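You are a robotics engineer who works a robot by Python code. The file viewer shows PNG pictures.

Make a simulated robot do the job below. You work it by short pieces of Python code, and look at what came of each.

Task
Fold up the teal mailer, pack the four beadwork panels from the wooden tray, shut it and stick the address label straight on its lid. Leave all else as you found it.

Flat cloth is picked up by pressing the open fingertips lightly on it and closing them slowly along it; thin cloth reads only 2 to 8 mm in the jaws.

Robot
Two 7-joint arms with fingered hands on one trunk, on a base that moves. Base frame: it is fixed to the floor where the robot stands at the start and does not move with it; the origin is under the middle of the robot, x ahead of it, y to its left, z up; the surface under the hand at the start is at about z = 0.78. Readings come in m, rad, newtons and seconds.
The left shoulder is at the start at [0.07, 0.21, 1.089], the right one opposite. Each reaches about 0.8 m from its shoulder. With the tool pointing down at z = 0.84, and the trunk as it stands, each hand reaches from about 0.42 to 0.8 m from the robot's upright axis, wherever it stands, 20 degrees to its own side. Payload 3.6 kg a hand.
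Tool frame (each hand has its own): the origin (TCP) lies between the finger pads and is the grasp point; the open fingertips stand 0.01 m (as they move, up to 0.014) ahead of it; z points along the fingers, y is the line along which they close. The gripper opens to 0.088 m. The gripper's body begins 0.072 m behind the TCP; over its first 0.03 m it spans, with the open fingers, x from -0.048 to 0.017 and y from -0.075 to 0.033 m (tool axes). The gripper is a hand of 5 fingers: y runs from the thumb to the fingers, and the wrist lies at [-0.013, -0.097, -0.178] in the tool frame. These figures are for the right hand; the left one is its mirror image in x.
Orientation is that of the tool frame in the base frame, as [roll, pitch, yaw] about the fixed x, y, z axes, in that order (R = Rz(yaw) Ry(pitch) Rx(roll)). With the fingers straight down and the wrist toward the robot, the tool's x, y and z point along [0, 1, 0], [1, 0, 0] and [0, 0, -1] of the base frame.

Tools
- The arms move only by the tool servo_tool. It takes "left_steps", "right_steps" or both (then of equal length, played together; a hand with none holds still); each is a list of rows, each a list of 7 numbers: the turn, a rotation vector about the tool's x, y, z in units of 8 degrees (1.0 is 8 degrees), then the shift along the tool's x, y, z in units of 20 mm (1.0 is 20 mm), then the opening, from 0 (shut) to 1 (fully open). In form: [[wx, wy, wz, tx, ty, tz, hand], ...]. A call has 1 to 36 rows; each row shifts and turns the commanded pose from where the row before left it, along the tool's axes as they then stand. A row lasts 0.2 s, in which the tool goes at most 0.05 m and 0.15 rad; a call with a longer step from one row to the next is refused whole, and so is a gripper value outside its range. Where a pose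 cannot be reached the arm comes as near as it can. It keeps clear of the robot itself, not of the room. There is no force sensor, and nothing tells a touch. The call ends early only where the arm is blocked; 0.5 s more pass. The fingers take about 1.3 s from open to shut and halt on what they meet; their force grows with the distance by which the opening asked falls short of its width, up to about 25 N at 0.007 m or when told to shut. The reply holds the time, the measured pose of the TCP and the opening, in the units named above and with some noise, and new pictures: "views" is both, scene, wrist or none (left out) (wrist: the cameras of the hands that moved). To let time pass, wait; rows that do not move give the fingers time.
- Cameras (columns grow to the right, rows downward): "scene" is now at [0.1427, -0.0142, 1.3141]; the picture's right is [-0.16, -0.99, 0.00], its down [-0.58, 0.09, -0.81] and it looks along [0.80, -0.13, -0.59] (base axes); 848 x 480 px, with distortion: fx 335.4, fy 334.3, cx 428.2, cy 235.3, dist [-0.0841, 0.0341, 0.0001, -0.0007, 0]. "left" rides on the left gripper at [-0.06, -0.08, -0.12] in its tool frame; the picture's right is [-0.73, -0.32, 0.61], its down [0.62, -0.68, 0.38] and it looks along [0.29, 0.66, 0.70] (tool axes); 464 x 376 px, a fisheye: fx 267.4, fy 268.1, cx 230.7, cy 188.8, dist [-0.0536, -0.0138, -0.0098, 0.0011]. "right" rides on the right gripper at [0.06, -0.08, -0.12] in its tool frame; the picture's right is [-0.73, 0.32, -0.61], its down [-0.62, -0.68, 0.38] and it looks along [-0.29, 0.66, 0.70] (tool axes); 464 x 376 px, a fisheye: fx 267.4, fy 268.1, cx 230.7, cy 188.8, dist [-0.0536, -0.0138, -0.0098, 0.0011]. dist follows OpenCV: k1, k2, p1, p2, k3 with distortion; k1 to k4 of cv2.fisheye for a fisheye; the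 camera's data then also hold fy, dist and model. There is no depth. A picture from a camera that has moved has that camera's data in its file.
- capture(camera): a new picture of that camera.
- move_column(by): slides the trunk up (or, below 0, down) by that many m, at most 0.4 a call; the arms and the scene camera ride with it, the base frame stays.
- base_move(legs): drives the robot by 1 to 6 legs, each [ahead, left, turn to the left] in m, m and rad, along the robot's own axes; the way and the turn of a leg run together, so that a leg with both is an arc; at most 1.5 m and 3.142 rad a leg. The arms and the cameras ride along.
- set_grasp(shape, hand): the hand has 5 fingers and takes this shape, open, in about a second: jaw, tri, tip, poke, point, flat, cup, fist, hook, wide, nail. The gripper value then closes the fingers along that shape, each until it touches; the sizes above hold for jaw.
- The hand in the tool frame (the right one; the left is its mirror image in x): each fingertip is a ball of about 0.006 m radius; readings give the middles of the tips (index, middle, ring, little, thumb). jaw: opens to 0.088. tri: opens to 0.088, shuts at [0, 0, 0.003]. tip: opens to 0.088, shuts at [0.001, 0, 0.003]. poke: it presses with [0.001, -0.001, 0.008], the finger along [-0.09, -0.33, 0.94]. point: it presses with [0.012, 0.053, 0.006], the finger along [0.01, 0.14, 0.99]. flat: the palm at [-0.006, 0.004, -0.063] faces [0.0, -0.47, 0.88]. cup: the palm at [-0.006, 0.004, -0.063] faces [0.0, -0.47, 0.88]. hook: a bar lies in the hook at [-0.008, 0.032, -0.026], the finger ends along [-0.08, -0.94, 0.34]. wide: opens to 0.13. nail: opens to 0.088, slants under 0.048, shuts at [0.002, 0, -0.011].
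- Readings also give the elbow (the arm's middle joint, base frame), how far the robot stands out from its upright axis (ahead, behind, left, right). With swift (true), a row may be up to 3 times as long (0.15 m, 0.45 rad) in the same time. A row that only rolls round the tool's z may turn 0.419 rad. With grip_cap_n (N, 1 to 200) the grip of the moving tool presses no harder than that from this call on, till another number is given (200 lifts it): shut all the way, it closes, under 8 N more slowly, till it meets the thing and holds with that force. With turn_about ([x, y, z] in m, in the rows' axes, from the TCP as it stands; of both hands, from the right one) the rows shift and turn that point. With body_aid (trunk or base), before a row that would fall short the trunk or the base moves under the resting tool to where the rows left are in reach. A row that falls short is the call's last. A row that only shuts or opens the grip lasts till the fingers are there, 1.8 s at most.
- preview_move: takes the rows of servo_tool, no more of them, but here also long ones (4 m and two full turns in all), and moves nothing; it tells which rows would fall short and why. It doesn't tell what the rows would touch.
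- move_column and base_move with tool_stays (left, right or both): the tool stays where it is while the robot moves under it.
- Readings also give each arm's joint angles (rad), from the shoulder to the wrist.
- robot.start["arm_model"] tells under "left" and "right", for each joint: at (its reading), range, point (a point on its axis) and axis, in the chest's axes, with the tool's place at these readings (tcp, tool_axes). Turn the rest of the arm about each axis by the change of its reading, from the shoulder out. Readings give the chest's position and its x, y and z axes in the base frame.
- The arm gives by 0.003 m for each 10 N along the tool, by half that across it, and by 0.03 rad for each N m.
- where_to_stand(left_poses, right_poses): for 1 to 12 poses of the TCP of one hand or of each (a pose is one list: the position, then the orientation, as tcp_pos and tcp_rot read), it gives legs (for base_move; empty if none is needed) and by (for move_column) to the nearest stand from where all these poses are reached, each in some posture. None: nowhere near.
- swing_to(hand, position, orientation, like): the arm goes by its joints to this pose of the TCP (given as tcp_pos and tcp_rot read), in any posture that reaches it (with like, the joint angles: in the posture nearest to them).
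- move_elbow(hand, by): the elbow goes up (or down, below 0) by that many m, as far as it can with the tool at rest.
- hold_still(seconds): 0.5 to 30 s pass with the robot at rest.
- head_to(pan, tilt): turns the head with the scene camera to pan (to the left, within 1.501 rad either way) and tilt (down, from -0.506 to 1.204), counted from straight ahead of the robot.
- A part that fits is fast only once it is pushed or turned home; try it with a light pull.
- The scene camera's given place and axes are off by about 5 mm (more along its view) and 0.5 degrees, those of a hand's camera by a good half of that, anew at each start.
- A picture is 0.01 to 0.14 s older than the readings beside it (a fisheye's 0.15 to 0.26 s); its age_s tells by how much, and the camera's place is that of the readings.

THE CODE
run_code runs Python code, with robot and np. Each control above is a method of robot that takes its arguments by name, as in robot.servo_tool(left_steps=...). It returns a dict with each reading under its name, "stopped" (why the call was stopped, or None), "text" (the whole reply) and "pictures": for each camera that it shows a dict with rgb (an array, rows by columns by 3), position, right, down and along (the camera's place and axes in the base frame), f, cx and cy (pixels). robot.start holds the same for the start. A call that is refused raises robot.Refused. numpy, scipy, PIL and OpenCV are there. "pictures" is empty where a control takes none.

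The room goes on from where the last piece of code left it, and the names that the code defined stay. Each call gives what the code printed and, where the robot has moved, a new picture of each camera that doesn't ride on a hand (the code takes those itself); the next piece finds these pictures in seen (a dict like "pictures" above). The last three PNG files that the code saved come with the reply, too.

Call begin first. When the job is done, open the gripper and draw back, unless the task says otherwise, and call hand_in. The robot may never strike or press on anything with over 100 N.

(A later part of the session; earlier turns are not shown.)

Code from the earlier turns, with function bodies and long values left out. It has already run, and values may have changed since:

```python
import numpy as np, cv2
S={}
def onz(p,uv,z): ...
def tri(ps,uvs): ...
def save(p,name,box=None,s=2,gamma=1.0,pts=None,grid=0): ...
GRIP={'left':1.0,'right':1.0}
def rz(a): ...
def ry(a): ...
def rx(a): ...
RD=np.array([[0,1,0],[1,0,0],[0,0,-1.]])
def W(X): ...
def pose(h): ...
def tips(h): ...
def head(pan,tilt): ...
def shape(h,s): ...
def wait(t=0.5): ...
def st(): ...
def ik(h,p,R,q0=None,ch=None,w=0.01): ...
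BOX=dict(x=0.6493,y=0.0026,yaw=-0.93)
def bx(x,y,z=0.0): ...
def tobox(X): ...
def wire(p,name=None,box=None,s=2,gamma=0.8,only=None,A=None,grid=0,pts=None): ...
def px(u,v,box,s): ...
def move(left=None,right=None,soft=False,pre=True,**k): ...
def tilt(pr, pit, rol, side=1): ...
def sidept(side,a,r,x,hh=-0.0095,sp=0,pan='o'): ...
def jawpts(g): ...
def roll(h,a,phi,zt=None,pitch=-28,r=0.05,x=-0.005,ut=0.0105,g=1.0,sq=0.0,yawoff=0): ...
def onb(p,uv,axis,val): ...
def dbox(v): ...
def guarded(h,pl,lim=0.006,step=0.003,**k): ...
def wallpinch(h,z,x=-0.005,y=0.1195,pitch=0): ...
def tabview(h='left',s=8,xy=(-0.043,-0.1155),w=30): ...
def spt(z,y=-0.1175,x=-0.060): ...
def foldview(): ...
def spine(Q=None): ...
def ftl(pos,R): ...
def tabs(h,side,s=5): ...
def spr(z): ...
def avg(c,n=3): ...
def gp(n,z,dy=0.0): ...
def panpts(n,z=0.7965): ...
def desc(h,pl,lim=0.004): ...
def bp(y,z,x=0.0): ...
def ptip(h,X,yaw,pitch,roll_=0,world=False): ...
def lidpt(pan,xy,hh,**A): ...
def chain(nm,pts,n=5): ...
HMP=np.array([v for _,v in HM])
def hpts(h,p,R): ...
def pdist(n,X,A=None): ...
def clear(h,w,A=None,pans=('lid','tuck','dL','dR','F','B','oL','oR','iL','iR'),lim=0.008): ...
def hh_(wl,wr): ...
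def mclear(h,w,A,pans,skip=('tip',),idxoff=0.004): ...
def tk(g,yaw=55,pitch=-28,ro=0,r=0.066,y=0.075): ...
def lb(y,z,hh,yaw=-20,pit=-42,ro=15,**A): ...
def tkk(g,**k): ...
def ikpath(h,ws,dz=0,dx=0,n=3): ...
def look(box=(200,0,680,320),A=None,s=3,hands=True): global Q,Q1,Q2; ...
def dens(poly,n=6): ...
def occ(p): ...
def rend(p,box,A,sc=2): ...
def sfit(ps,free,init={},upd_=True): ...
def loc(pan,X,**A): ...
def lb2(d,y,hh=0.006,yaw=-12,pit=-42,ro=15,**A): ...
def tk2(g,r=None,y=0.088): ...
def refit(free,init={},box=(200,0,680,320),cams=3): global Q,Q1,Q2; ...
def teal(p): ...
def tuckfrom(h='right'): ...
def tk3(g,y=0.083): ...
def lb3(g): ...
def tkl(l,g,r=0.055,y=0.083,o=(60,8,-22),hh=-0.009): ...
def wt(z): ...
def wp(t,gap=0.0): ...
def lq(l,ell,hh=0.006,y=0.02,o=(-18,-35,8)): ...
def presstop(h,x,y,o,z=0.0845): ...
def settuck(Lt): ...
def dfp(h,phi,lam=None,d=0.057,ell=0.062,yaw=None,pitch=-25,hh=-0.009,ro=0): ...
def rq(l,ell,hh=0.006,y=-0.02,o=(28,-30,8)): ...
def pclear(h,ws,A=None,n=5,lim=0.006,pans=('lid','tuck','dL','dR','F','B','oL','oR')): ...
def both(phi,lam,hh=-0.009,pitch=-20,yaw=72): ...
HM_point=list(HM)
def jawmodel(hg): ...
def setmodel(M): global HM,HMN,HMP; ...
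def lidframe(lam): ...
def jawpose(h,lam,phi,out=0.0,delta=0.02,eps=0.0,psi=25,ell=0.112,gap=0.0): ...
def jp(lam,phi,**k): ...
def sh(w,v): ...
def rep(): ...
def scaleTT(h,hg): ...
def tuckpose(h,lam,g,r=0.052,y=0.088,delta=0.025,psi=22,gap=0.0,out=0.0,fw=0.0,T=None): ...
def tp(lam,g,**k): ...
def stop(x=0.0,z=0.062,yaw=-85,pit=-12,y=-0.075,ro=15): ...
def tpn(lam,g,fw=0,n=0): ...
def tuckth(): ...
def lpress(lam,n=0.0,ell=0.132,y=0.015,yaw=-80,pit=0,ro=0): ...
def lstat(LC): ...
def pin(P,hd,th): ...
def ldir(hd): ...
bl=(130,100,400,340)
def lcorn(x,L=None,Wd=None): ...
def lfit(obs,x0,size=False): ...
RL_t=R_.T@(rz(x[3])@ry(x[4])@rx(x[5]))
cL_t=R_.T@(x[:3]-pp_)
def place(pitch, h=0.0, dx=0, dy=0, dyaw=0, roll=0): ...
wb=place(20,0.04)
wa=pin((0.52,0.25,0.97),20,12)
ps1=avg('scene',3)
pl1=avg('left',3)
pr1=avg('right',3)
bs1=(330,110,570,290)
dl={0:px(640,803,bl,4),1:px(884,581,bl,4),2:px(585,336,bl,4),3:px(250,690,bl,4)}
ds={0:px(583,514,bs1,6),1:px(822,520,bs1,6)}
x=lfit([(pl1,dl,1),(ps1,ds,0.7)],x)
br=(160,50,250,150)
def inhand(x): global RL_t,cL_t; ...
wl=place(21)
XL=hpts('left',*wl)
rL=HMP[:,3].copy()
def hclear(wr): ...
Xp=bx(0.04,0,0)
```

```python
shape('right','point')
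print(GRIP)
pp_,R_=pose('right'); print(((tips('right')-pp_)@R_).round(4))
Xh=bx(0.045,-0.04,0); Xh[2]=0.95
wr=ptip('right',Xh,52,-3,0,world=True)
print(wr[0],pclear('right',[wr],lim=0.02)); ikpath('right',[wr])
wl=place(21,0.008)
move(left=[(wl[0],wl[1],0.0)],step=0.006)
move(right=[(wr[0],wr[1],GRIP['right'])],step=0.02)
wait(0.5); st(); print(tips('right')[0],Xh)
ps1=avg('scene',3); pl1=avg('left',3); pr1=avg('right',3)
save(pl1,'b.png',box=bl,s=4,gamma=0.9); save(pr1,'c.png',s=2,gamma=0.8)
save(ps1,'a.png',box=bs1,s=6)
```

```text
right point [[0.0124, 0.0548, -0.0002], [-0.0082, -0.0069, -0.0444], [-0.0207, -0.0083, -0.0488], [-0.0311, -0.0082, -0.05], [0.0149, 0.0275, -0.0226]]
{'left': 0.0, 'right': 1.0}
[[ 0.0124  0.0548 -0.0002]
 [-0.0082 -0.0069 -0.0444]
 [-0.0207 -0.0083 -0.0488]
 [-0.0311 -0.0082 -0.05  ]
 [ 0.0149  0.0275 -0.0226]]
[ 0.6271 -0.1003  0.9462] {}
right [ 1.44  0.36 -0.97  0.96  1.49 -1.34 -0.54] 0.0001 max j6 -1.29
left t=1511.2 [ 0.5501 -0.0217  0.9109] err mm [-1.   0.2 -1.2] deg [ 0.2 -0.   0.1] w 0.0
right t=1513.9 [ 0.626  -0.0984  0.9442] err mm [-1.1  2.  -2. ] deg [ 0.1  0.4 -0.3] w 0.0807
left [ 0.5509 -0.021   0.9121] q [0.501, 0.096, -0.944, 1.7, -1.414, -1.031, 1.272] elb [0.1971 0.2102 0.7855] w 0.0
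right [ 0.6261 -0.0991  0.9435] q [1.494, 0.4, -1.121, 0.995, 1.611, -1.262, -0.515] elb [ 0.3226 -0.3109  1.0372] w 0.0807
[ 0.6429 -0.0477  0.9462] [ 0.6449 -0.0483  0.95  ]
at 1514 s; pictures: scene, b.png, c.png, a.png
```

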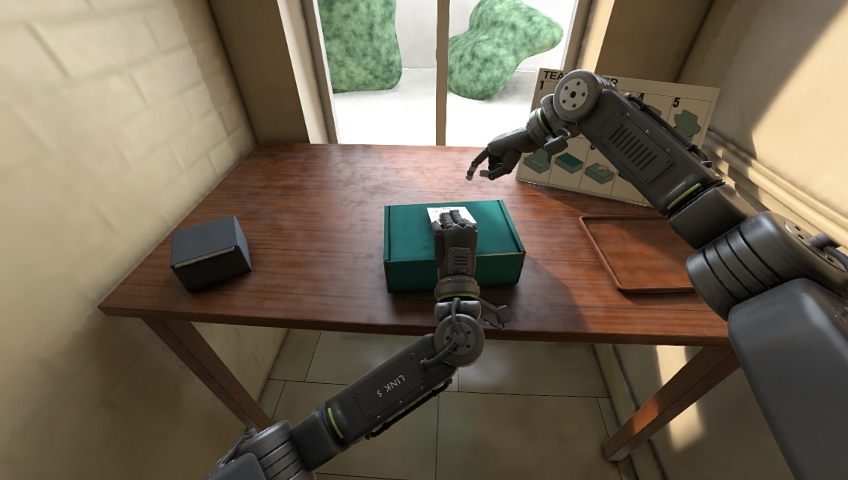

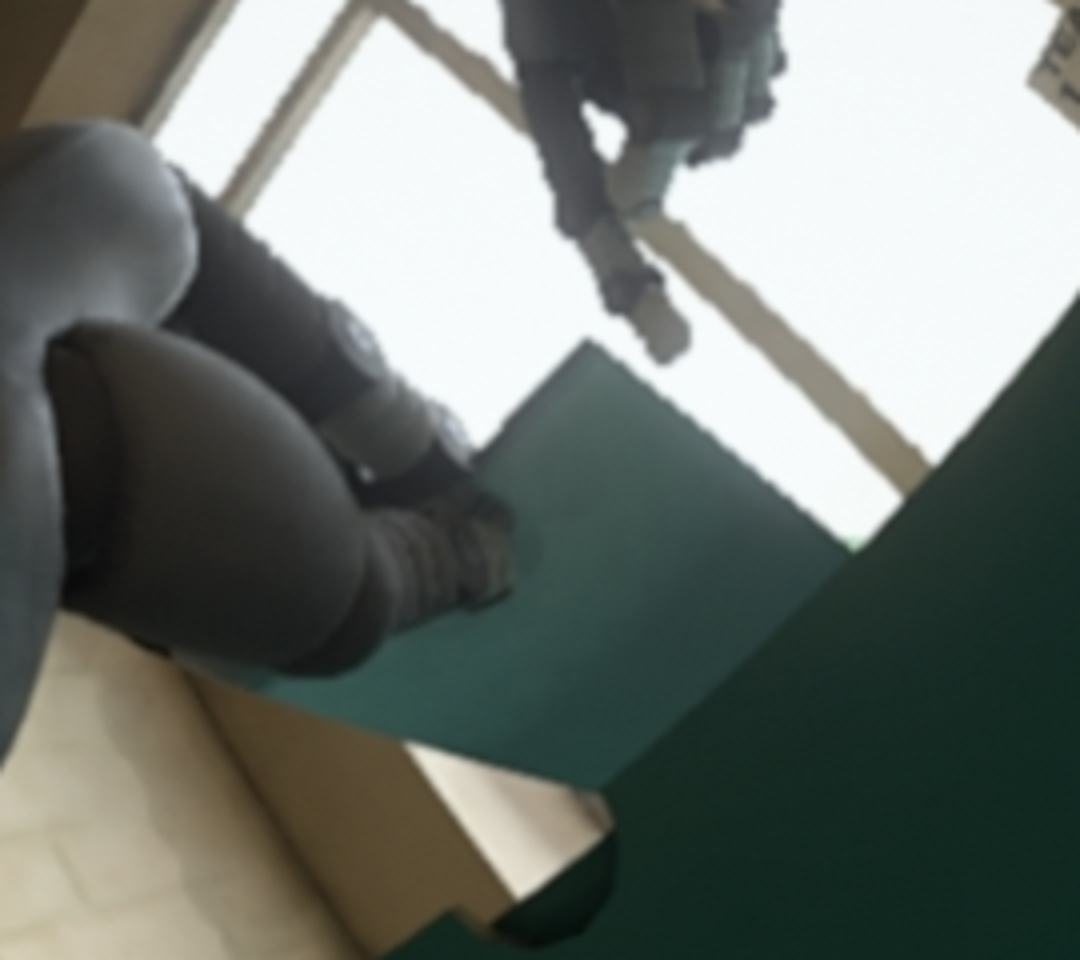

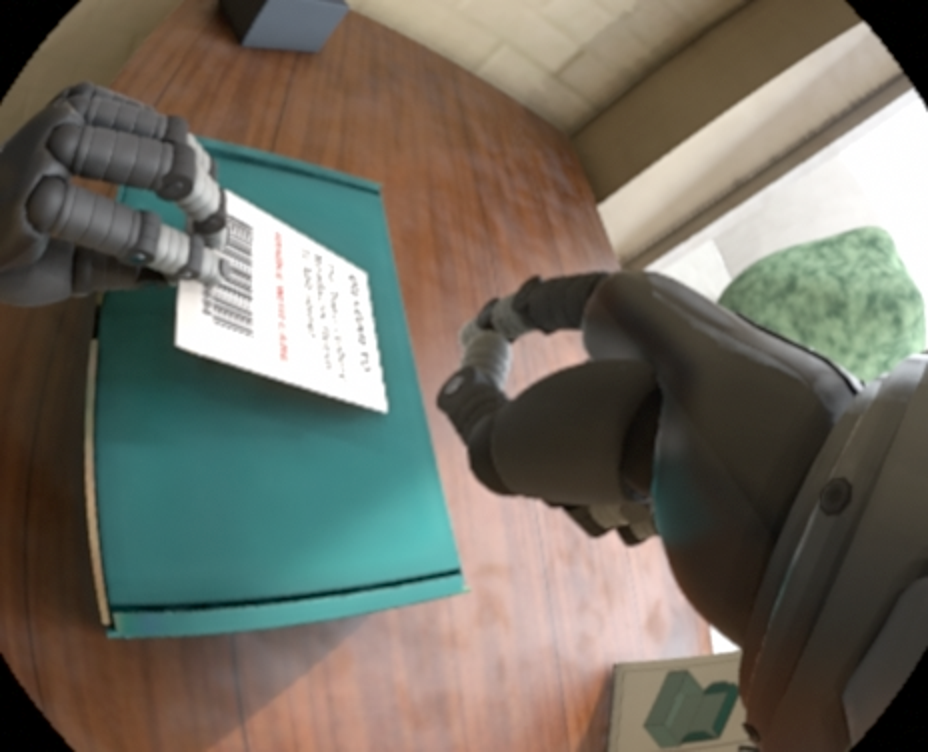

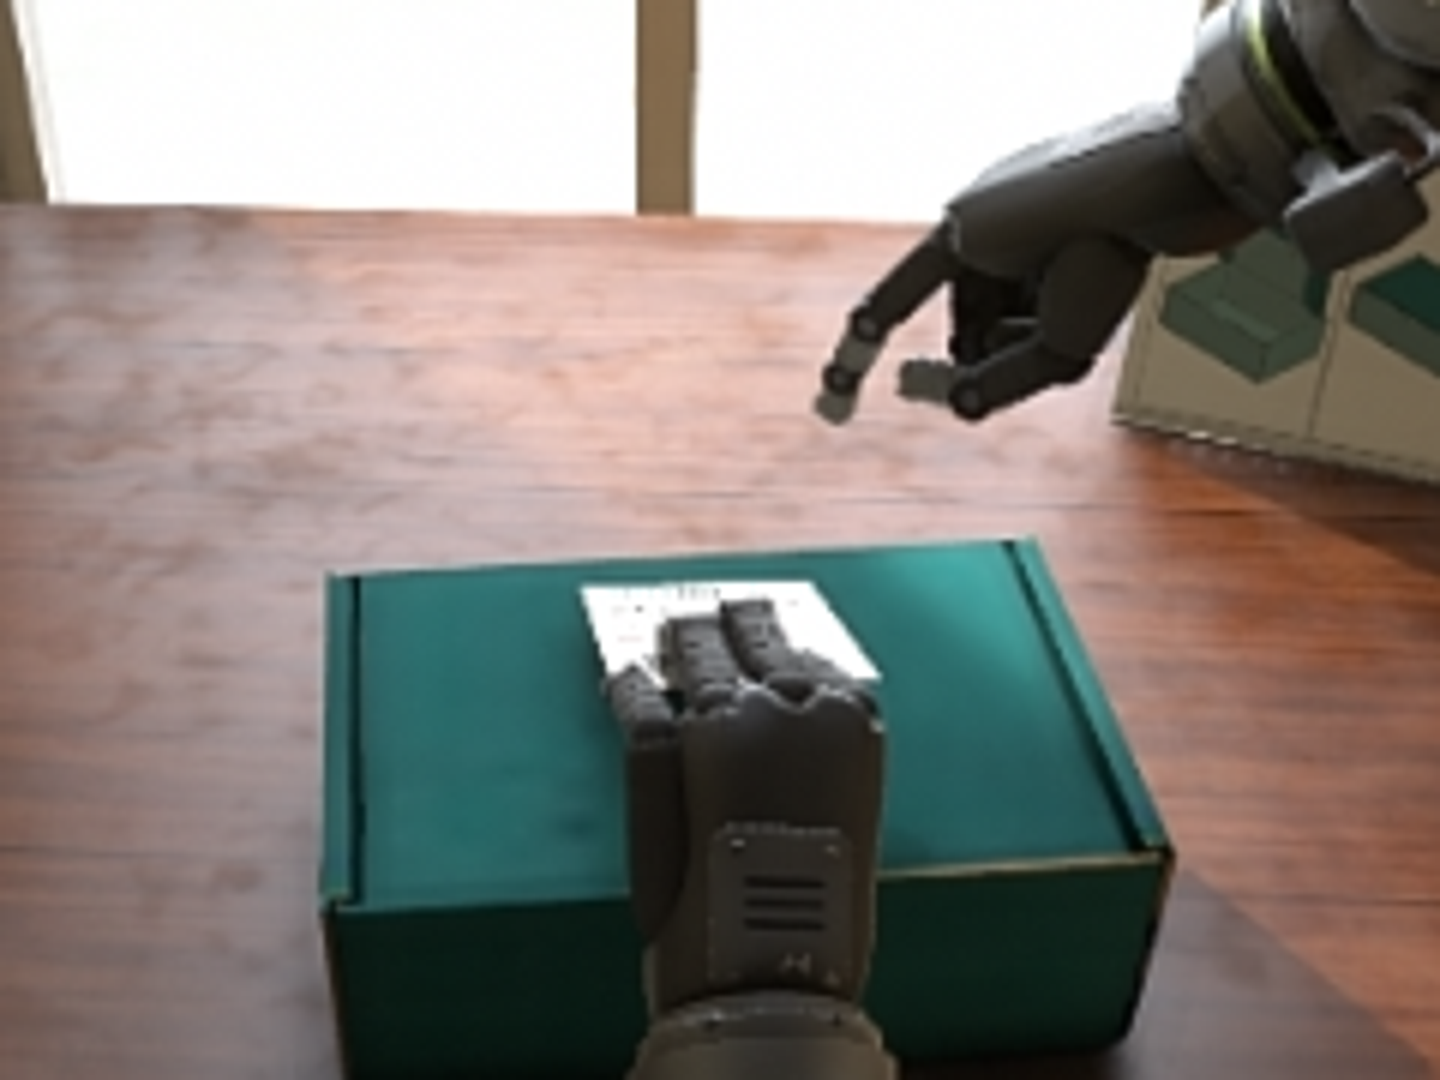

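```python
br=(30,60,250,330)
save(pr1,'c.png',box=br,s=5,gamma=0.9)
```

```text
at 1514 s; pictures: c.png
```

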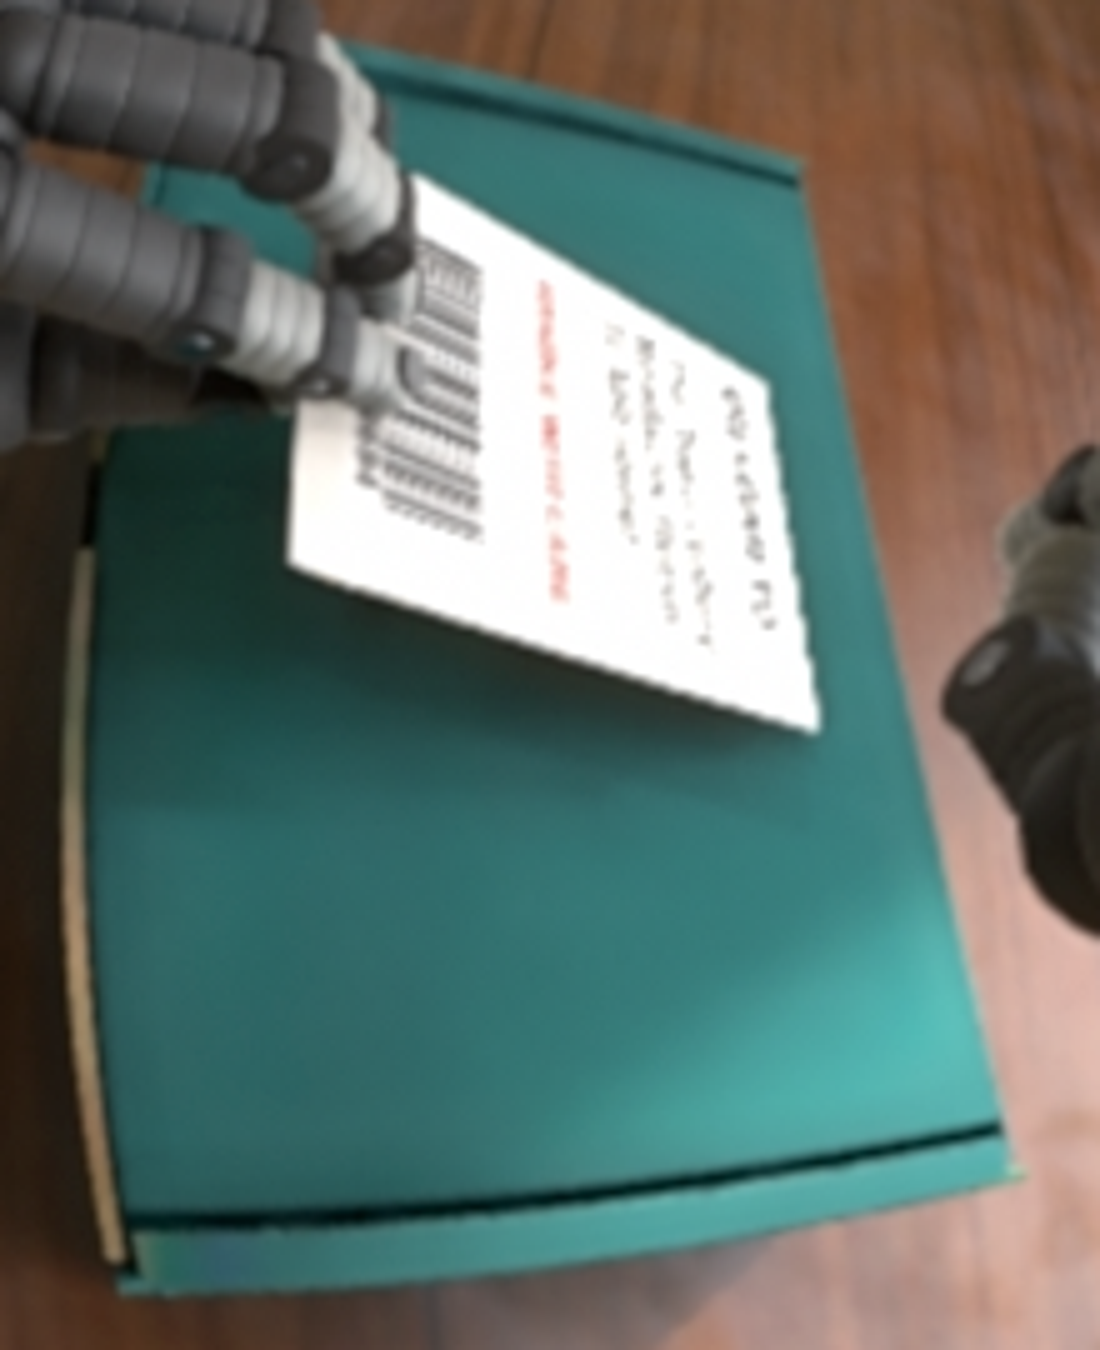

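```python
dr={0:px(768,385,br,5),1:px(820,735,br,5),2:px(287,567,br,5)}
ds={0:px(581,587,bs1,6),1:px(811,582,bs1,6),2:px(881,679,bs1,6)}
dl={2:px(587,338,bl,4),3:px(250,686,bl,4)}
x0=[0.6,-0.014,0.895,7.4,21,0]
xa=lfit([(pr1,dr,1),(ps1,ds,1),(pl1,dl,1)],x0)
xb=lfit([(pr1,dr,1),(ps1,ds,1),(pl1,dl,1)],x0,True)
xc=lfit([(pr1,dr,1)],xa)
print(lcorn(xa).round(4))
Lr=onz(pr1,[px(u,v,br,5) for u,v in ((798,188),(999,1122),(126,1215),(104,500),(870,540),(1025,1178),(803,160))],0.866); print(Lr.round(4))
def hd2(a,b): return np.degrees(np.arctan2(b[1]-a[1],b[0]-a[0]))
print(hd2(Lr[1],Lr[0])-90,hd2(Lr[2],Lr[1]),hd2(Lr[2],Lr[3])-90)
for i in range(3): print(tri([pr1,ps1],[dr[i],ds[i]]))
print(tri([pr1,ps1],[px(999,1122,br,5),px(1004,543,bs1,6)]),tri([pr1,ps1],[px(798,188,br,5),px(362,577,bs1,6)]),tri([pr1,ps1],[px(126,1215,br,5),px(1134,853,bs1,6)]))
```

```text
fit [ 0.5976 -0.0135  0.8925  7.4348 21.4308  1.8338] res [ 0.2  1.2  0.   0.3  0.3  0.1  0.2 -0.5 -1.1 -0.4 -0.9 -0.1  0.8 -0.3 -1.7  0.4]
fit [ 0.5967 -0.0142  0.8936  7.0648 20.6919  1.5921  0.1116  0.0749] res [-0.1  0.7 -0.5 -0.2  0.2 -0.1  0.8 -0.9 -0.5 -0.8 -0.9 -0.1  0.6 -0.2 -0.8  0.2]
fit [ 0.5965 -0.0147  0.8951  8.0499 22.0288  2.3382] res [ 0. -0. -0.  0.  0.  0.]
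[[ 0.646   0.0308  0.8727]
 [ 0.6549 -0.0441  0.8705]
 [ 0.5492 -0.0579  0.9123]
 [ 0.5403  0.0171  0.9146]]
[[ 0.6599  0.1069  0.866 ]
 [ 0.6892 -0.1146  0.866 ]
 [ 0.5346 -0.1359  0.866 ]
 [ 0.5194 -0.027   0.866 ]
 [ 0.6737  0.0059  0.866 ]
 [ 0.6936 -0.1256  0.866 ]
 [ 0.6617  0.1188  0.866 ]]
7.561043306186207 7.873718791882645 7.9188274402395535
(array([0.645 , 0.0315, 0.8729]), [0.0006802534296678819, 0.000680253429668118])
(array([ 0.653 , -0.0455,  0.8719]), [0.001069111891069453, 0.0010691118910693177])
(array([ 0.5486, -0.0589,  0.913 ]), [0.0005360006909776135, 0.000536000690977556])
(array([ 0.6892, -0.1153,  0.8649]), [0.0011086275715533422, 0.0011086275715534134]) (array([0.6601, 0.1079, 0.8643]), [0.0008668248631612398, 0.0008668248631613085]) (array([ 0.5343, -0.1368,  0.8611]), [0.0011312755938074224, 0.0011312755938074194])
at 1514 s; pictures: none, as the robot has not moved
```

```python
BOX.update(x=0.5965,y=-0.0144,yaw=7.75); ZL=0.865
xm=xa.copy(); xm[3:6]=[7.35,21.3,1.9]; xm[:3]=[0.5972,-0.0139,0.893]
inhand(xm)
w1=place(21,0.004); w2=place(21,-0.001)
setmodel(jawmodel(0.005)); print(w2[0],clear('left',w2,lim=0.02))
move(left=[(w1[0],w1[1],0.0)],step=0.003,rstep=0.01)
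move(left=[(w2[0],w2[1],0.0)],step=0.002)
wait(0.5); st()
ps1=avg('scene',3); pl1=avg('left',3); pr1=avg('right',3)
save(pl1,'b.png',box=bl,s=3,gamma=0.7); save(pr1,'c.png',box=br,s=5,gamma=0.9)
save(ps1,'a.png',box=bs1,s=6)
```

```text
[ 0.5539 -0.0213  0.9034] {'lid:th': np.float64(13.2), 'tuck:th': np.float64(14.7), 'F:th': np.float64(11.4)}
left t=1515.5 [ 0.5536 -0.0197  0.9076] err mm [-0.3  1.6 -0.8] deg [ 0.2 -0.4 -0. ] w 0.0
left t=1516.5 [ 0.5544 -0.0211  0.9034] err mm [ 0.5  0.2 -0. ] deg [ 0.3 -0.5  0.1] w 0.0
left [ 0.5545 -0.0212  0.9034] q [0.501, 0.079, -0.951, 1.646, -1.466, -1.058, 1.344] elb [0.1983 0.204  0.7847] w 0.0
right [ 0.626  -0.0991  0.9436] q [1.494, 0.4, -1.121, 0.995, 1.611, -1.262, -0.515] elb [ 0.3226 -0.3109  1.0372] w 0.0807
at 1517 s; pictures: scene, b.png, c.png, a.png
```

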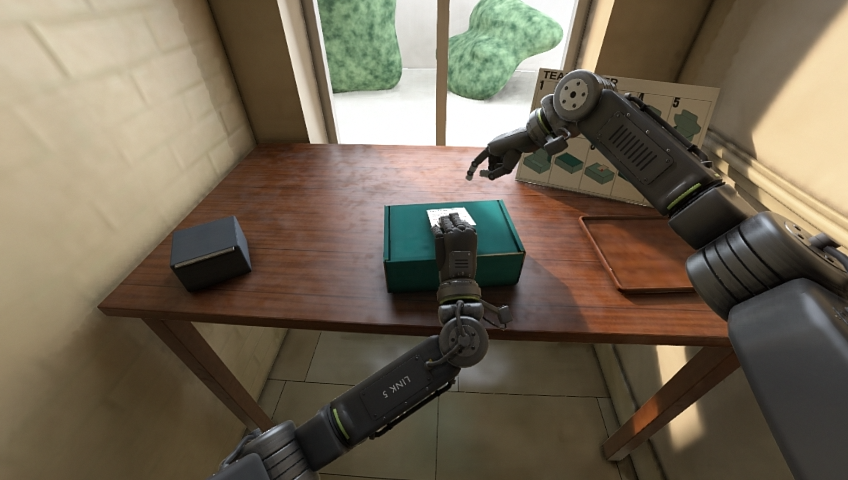

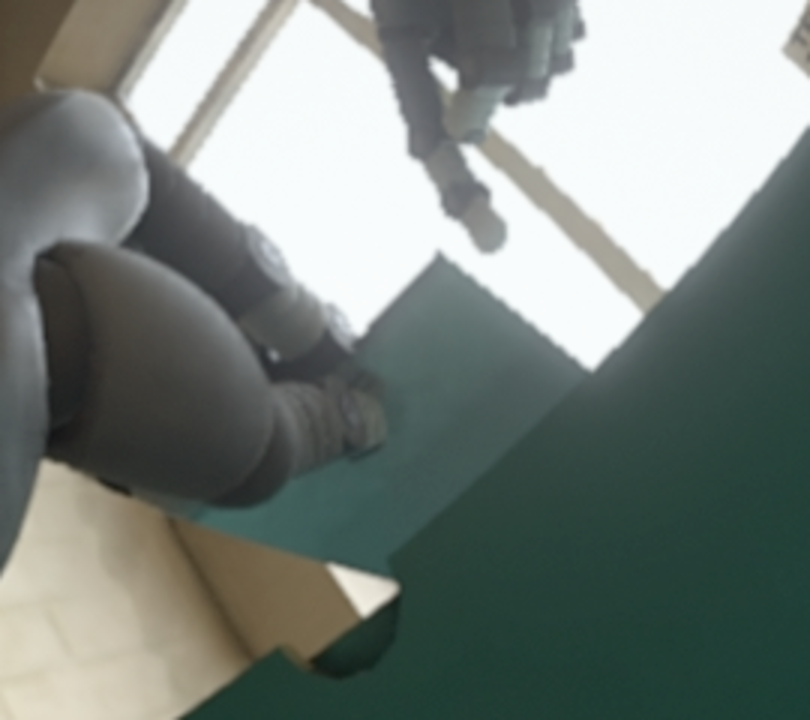

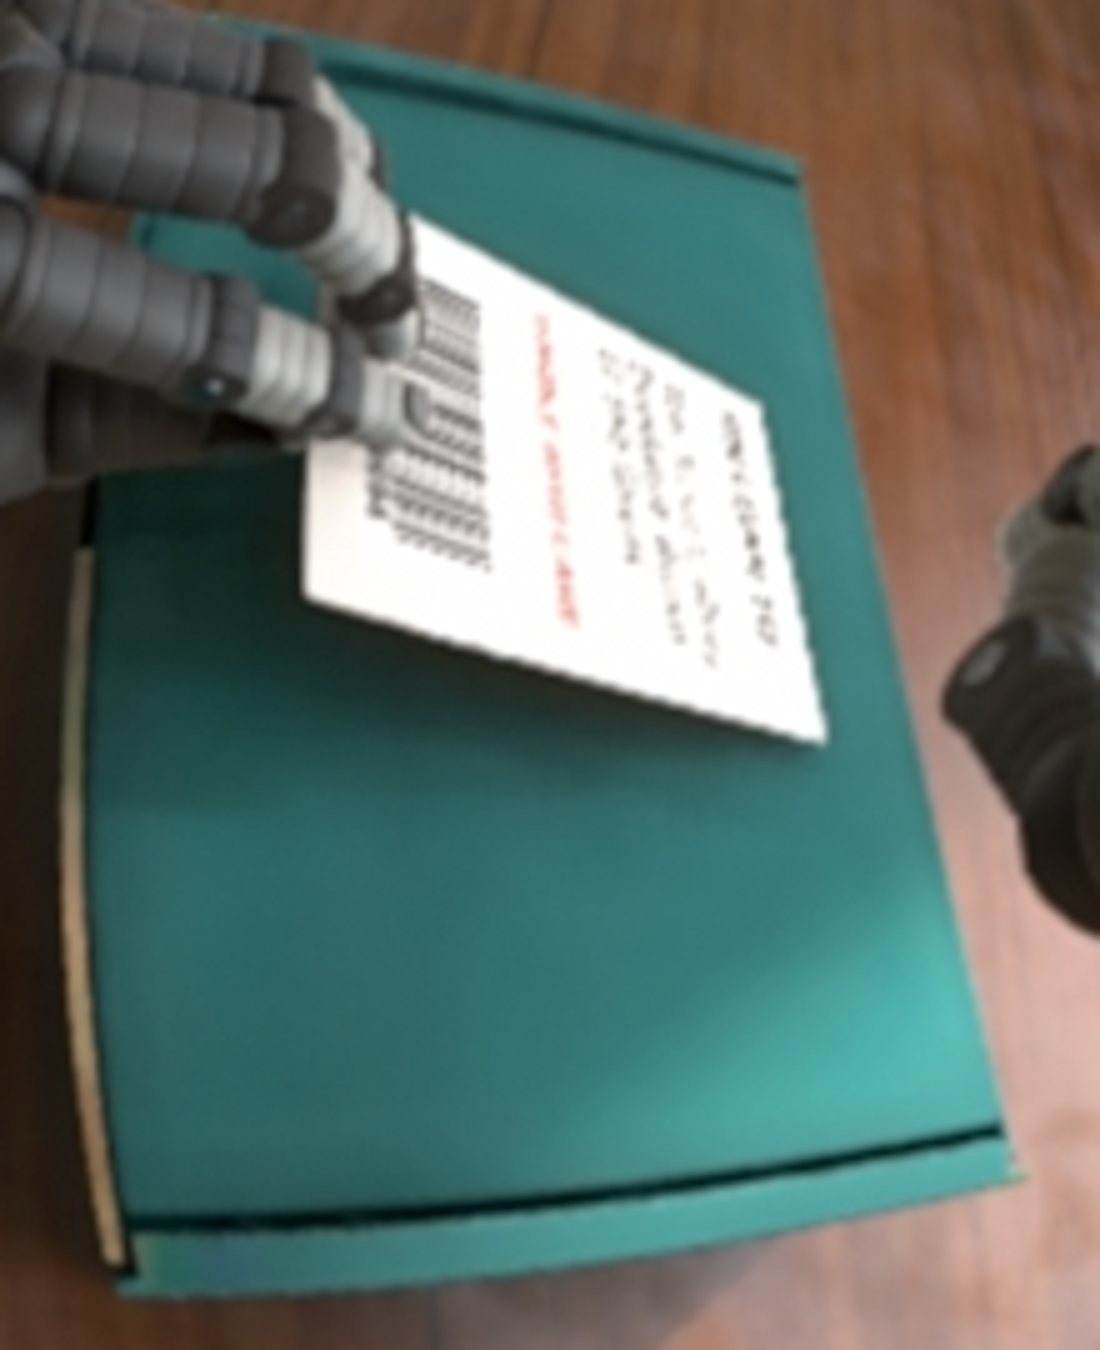

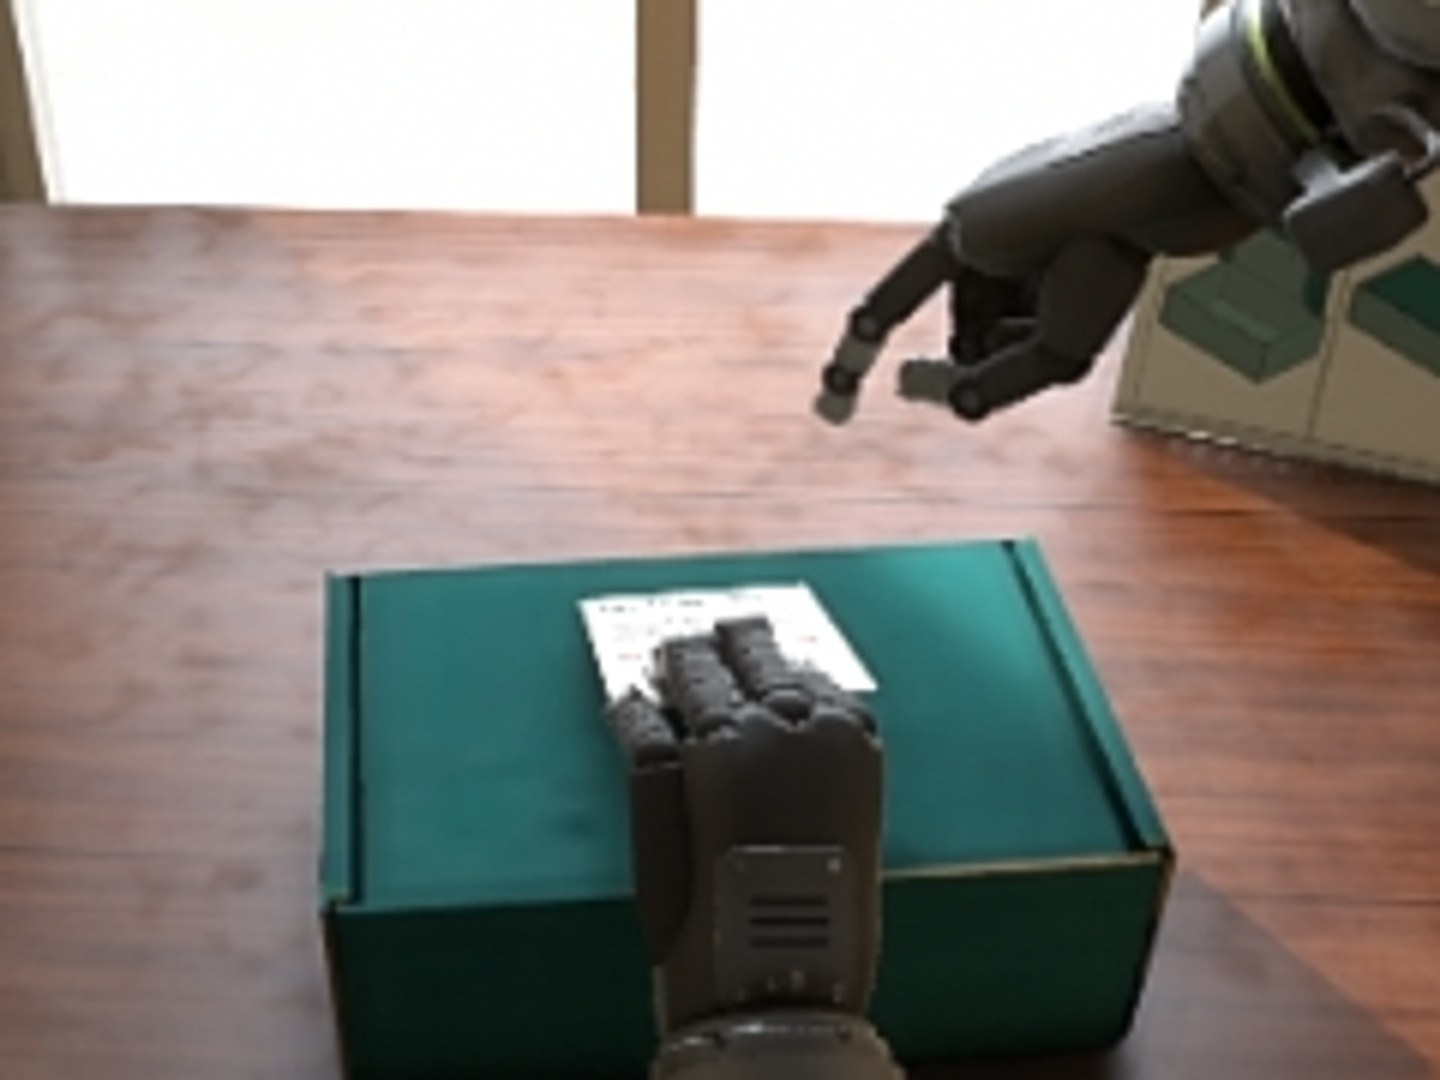

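```python
dr={0:px(762,405,br,5),1:px(827,745,br,5),2:px(304,599,br,5)}
ds={0:px(578,601,bs1,6),1:px(805,583,bs1,6),2:px(879,689,bs1,6)}
dl={2:px(440,252,bl,3)}
xa=lfit([(pr1,dr,1),(ps1,ds,1),(pl1,dl,1)],x0)
xb=lfit([(pr1,dr,1),(ps1,ds,1),(pl1,dl,1)],x0,True)
xc=lfit([(pr1,dr,1)],xa)
print(lcorn(xa).round(4))
Tq=[tri([pr1,ps1],[dr[i],ds[i]])[0] for i in range(3)]; print(np.round(Tq,4)); print(hd2(Tq[1],Tq[0])-90,hd2(Tq[2],Tq[1]))
a=onz(pr1,[dr[0],dr[1]],0.866); print(a.round(4),hd2(a[1],a[0])-90)
a=onz(ps1,[ds[0],ds[1]],0.866); print(a.round(4),hd2(a[1],a[0])-90)
```

```text
fit [ 0.6003 -0.0133  0.8861  8.1525 20.3208 -0.1673] res [-0.1  0.6 -0.2 -0.4 -0.2 -0.1  0.3 -0.8 -0.8 -0.1 -0.8 -0.2  0.3 -0.3]
fit [ 0.6003 -0.0128  0.8859  7.7007 20.1526 -0.7951  0.1141  0.0772] res [-0.4  0.1 -0.   0.2 -0.2 -0.2 -0.1 -0.7 -0.4 -0.2 -0.8 -0.2  0.3 -0.2]
fit [ 0.5994 -0.015   0.8891  8.5643 21.2003  0.3441] res [-0. -0.  0. -0.  0.  0.]
[[ 0.648   0.0317  0.8661]
 [ 0.6588 -0.043   0.8663]
 [ 0.5525 -0.0582  0.9061]
 [ 0.5417  0.0165  0.9059]]
[[ 0.6481  0.0328  0.8649]
 [ 0.658  -0.0443  0.8672]
 [ 0.5523 -0.0591  0.9064]]
7.288753488902842 7.975791001479137
[[ 0.6483  0.0327  0.866 ]
 [ 0.6592 -0.0432  0.866 ]] 8.205671138989047
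[[ 0.6454  0.0322  0.866 ]
 [ 0.6589 -0.0447  0.866 ]] 10.028426786768378
at 1517 s; pictures: none, as the robot has not moved
```

```python
w3=(w2[0]+np.array([0,0,-0.0025])-0.001*ldir(7.75), rz(7.75)@ry(1.5)@rz(-7.75)@rz(-0.2)@w2[1])
move(left=[(w3[0],w3[1],0.0)],step=0.002)
def rt(xb,yb,z,yaw=52,pit=-3):
    R=rz(BOX['yaw']+yaw)@ry(pit)@RD; X=bx(xb,yb,0); X[2]=z
    return (X-R@np.array([0.0124,0.0548,-0.0002]),R)
wa=rt(0.044,0.001,0.915); wb=rt(0.044,0.001,0.886)
move(right=[(wa[0],wa[1],1.0),(wb[0],wb[1],1.0)],step=0.008)
wait(0.5)
T=tips('right')[0]; print(T,tobox(T))
ps1=avg('scene',2); pr1=avg('right',2)
save(pr1,'c.png',s=3,gamma=0.9); save(ps1,'a.png',box=bs1,s=6)
```

```text
left t=1517.8 [ 0.5522 -0.0204  0.9029] err mm [-0.7  1.   2. ] deg [-0.1 -0.4  0. ] w 0.0
right t=1520.5 [ 0.6236 -0.0582  0.8828] err mm [ 0.5  2.8 -0.1] deg [ 0.1  0.1 -0.2] w 0.0807
[ 0.6404 -0.007   0.8853] [0.0445 0.0014 0.1023]
at 1521 s; pictures: scene, c.png, a.png
```

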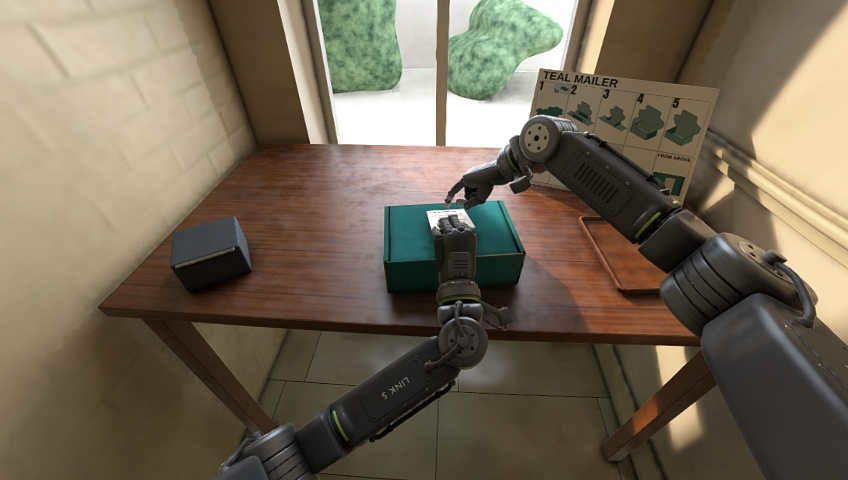

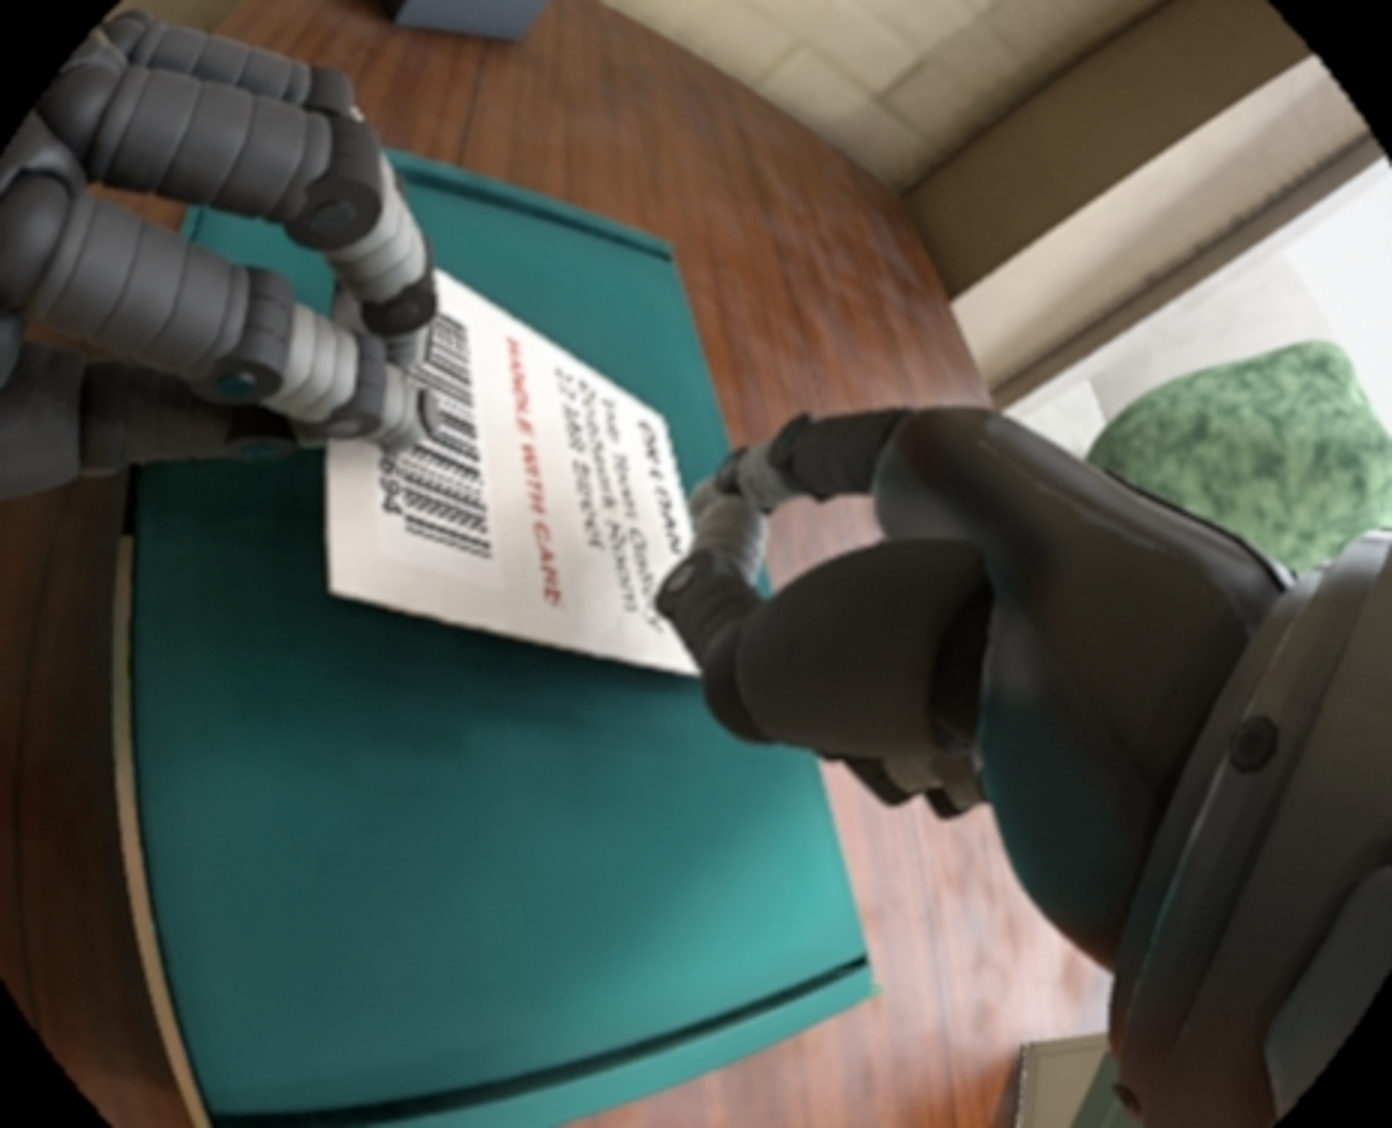

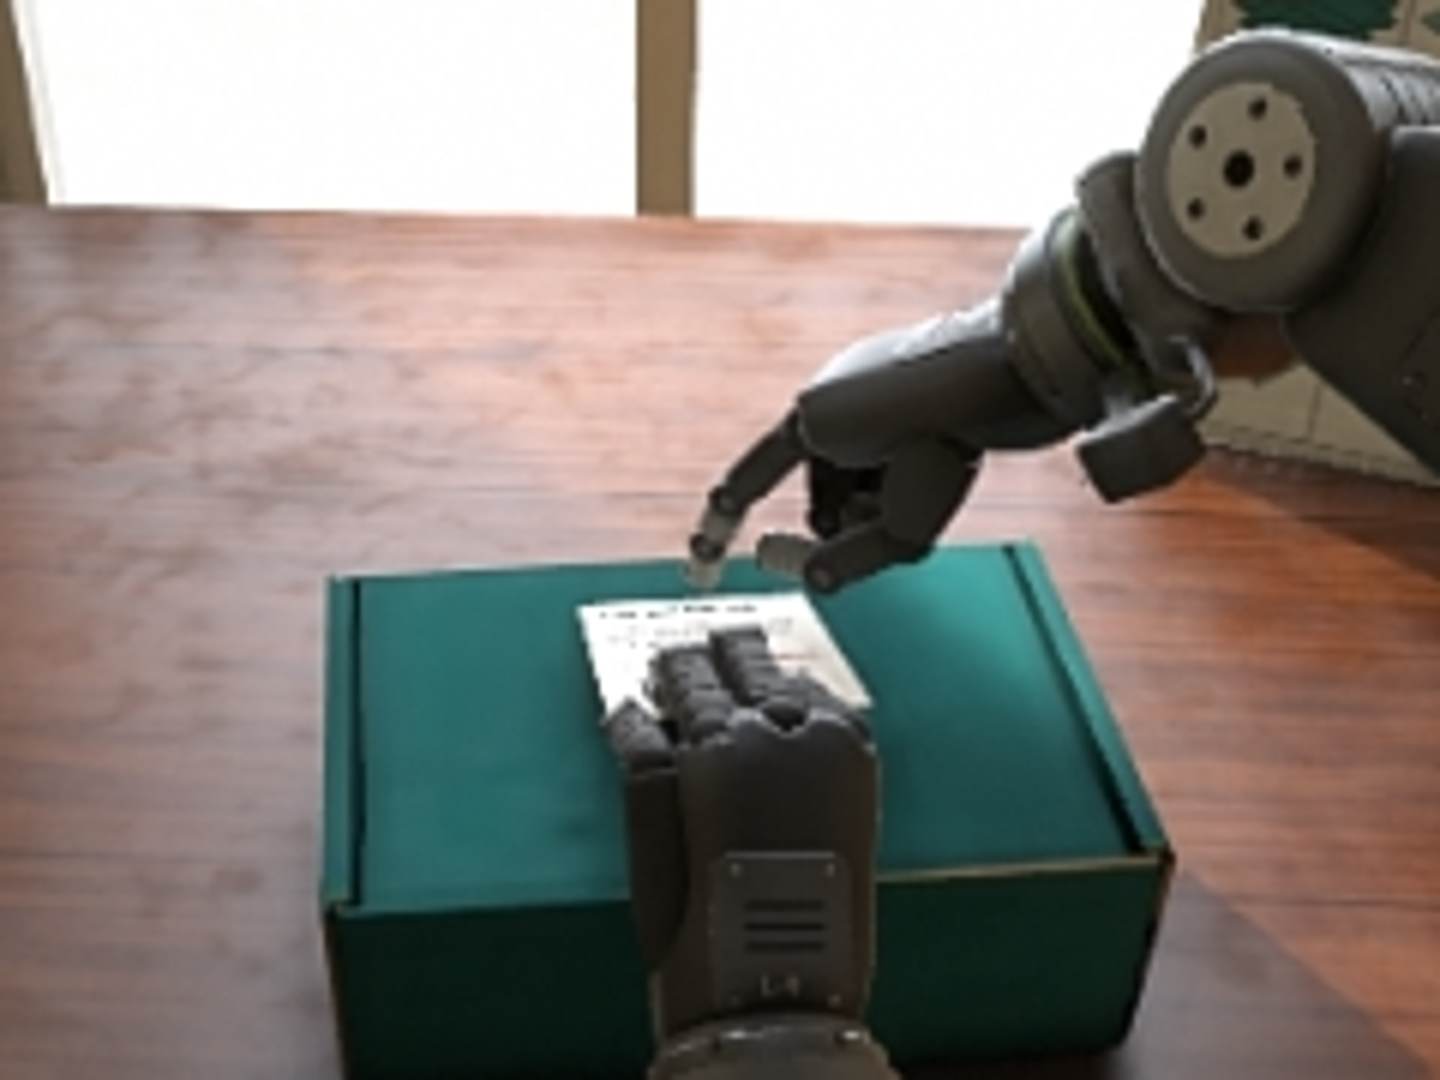

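```python
def tipz():
    T=tips('right')[0]; p_,R_=pose('right'); return T,((T-p_)@R_)
for z in (0.881,0.878,0.876,0.874,0.872):
    w=rt(0.043,0.001,z)
    move(right=[(w[0],w[1],1.0)],step=0.003,quiet=True)
    T,tt=tipz(); print(z,T.round(4),tt.round(4),round((T[2]-z)*1000,1))
    if T[2]-z>0.0012: break
zpin=z
ps1=avg('scene',2); pr1=avg('right',2)
save(pr1,'c.png',s=3,gamma=0.9); save(ps1,'a.png',box=bs1,s=6)
```

```text
0.881 [ 0.6407 -0.008   0.8809] [0.0118 0.0528 0.0003] -0.1
0.878 [ 0.6399 -0.0076  0.8779] [0.0118 0.0528 0.0003] -0.1
0.876 [ 0.641  -0.0082  0.8757] [0.0118 0.0528 0.0003] -0.3
0.874 [ 0.64   -0.0072  0.8743] [0.0121 0.0536 0.0004] 0.3
0.872 [ 0.641  -0.0076  0.8738] [0.0124 0.0537 0.0003] 1.8
at 1524 s; pictures: scene, c.png, a.png
```

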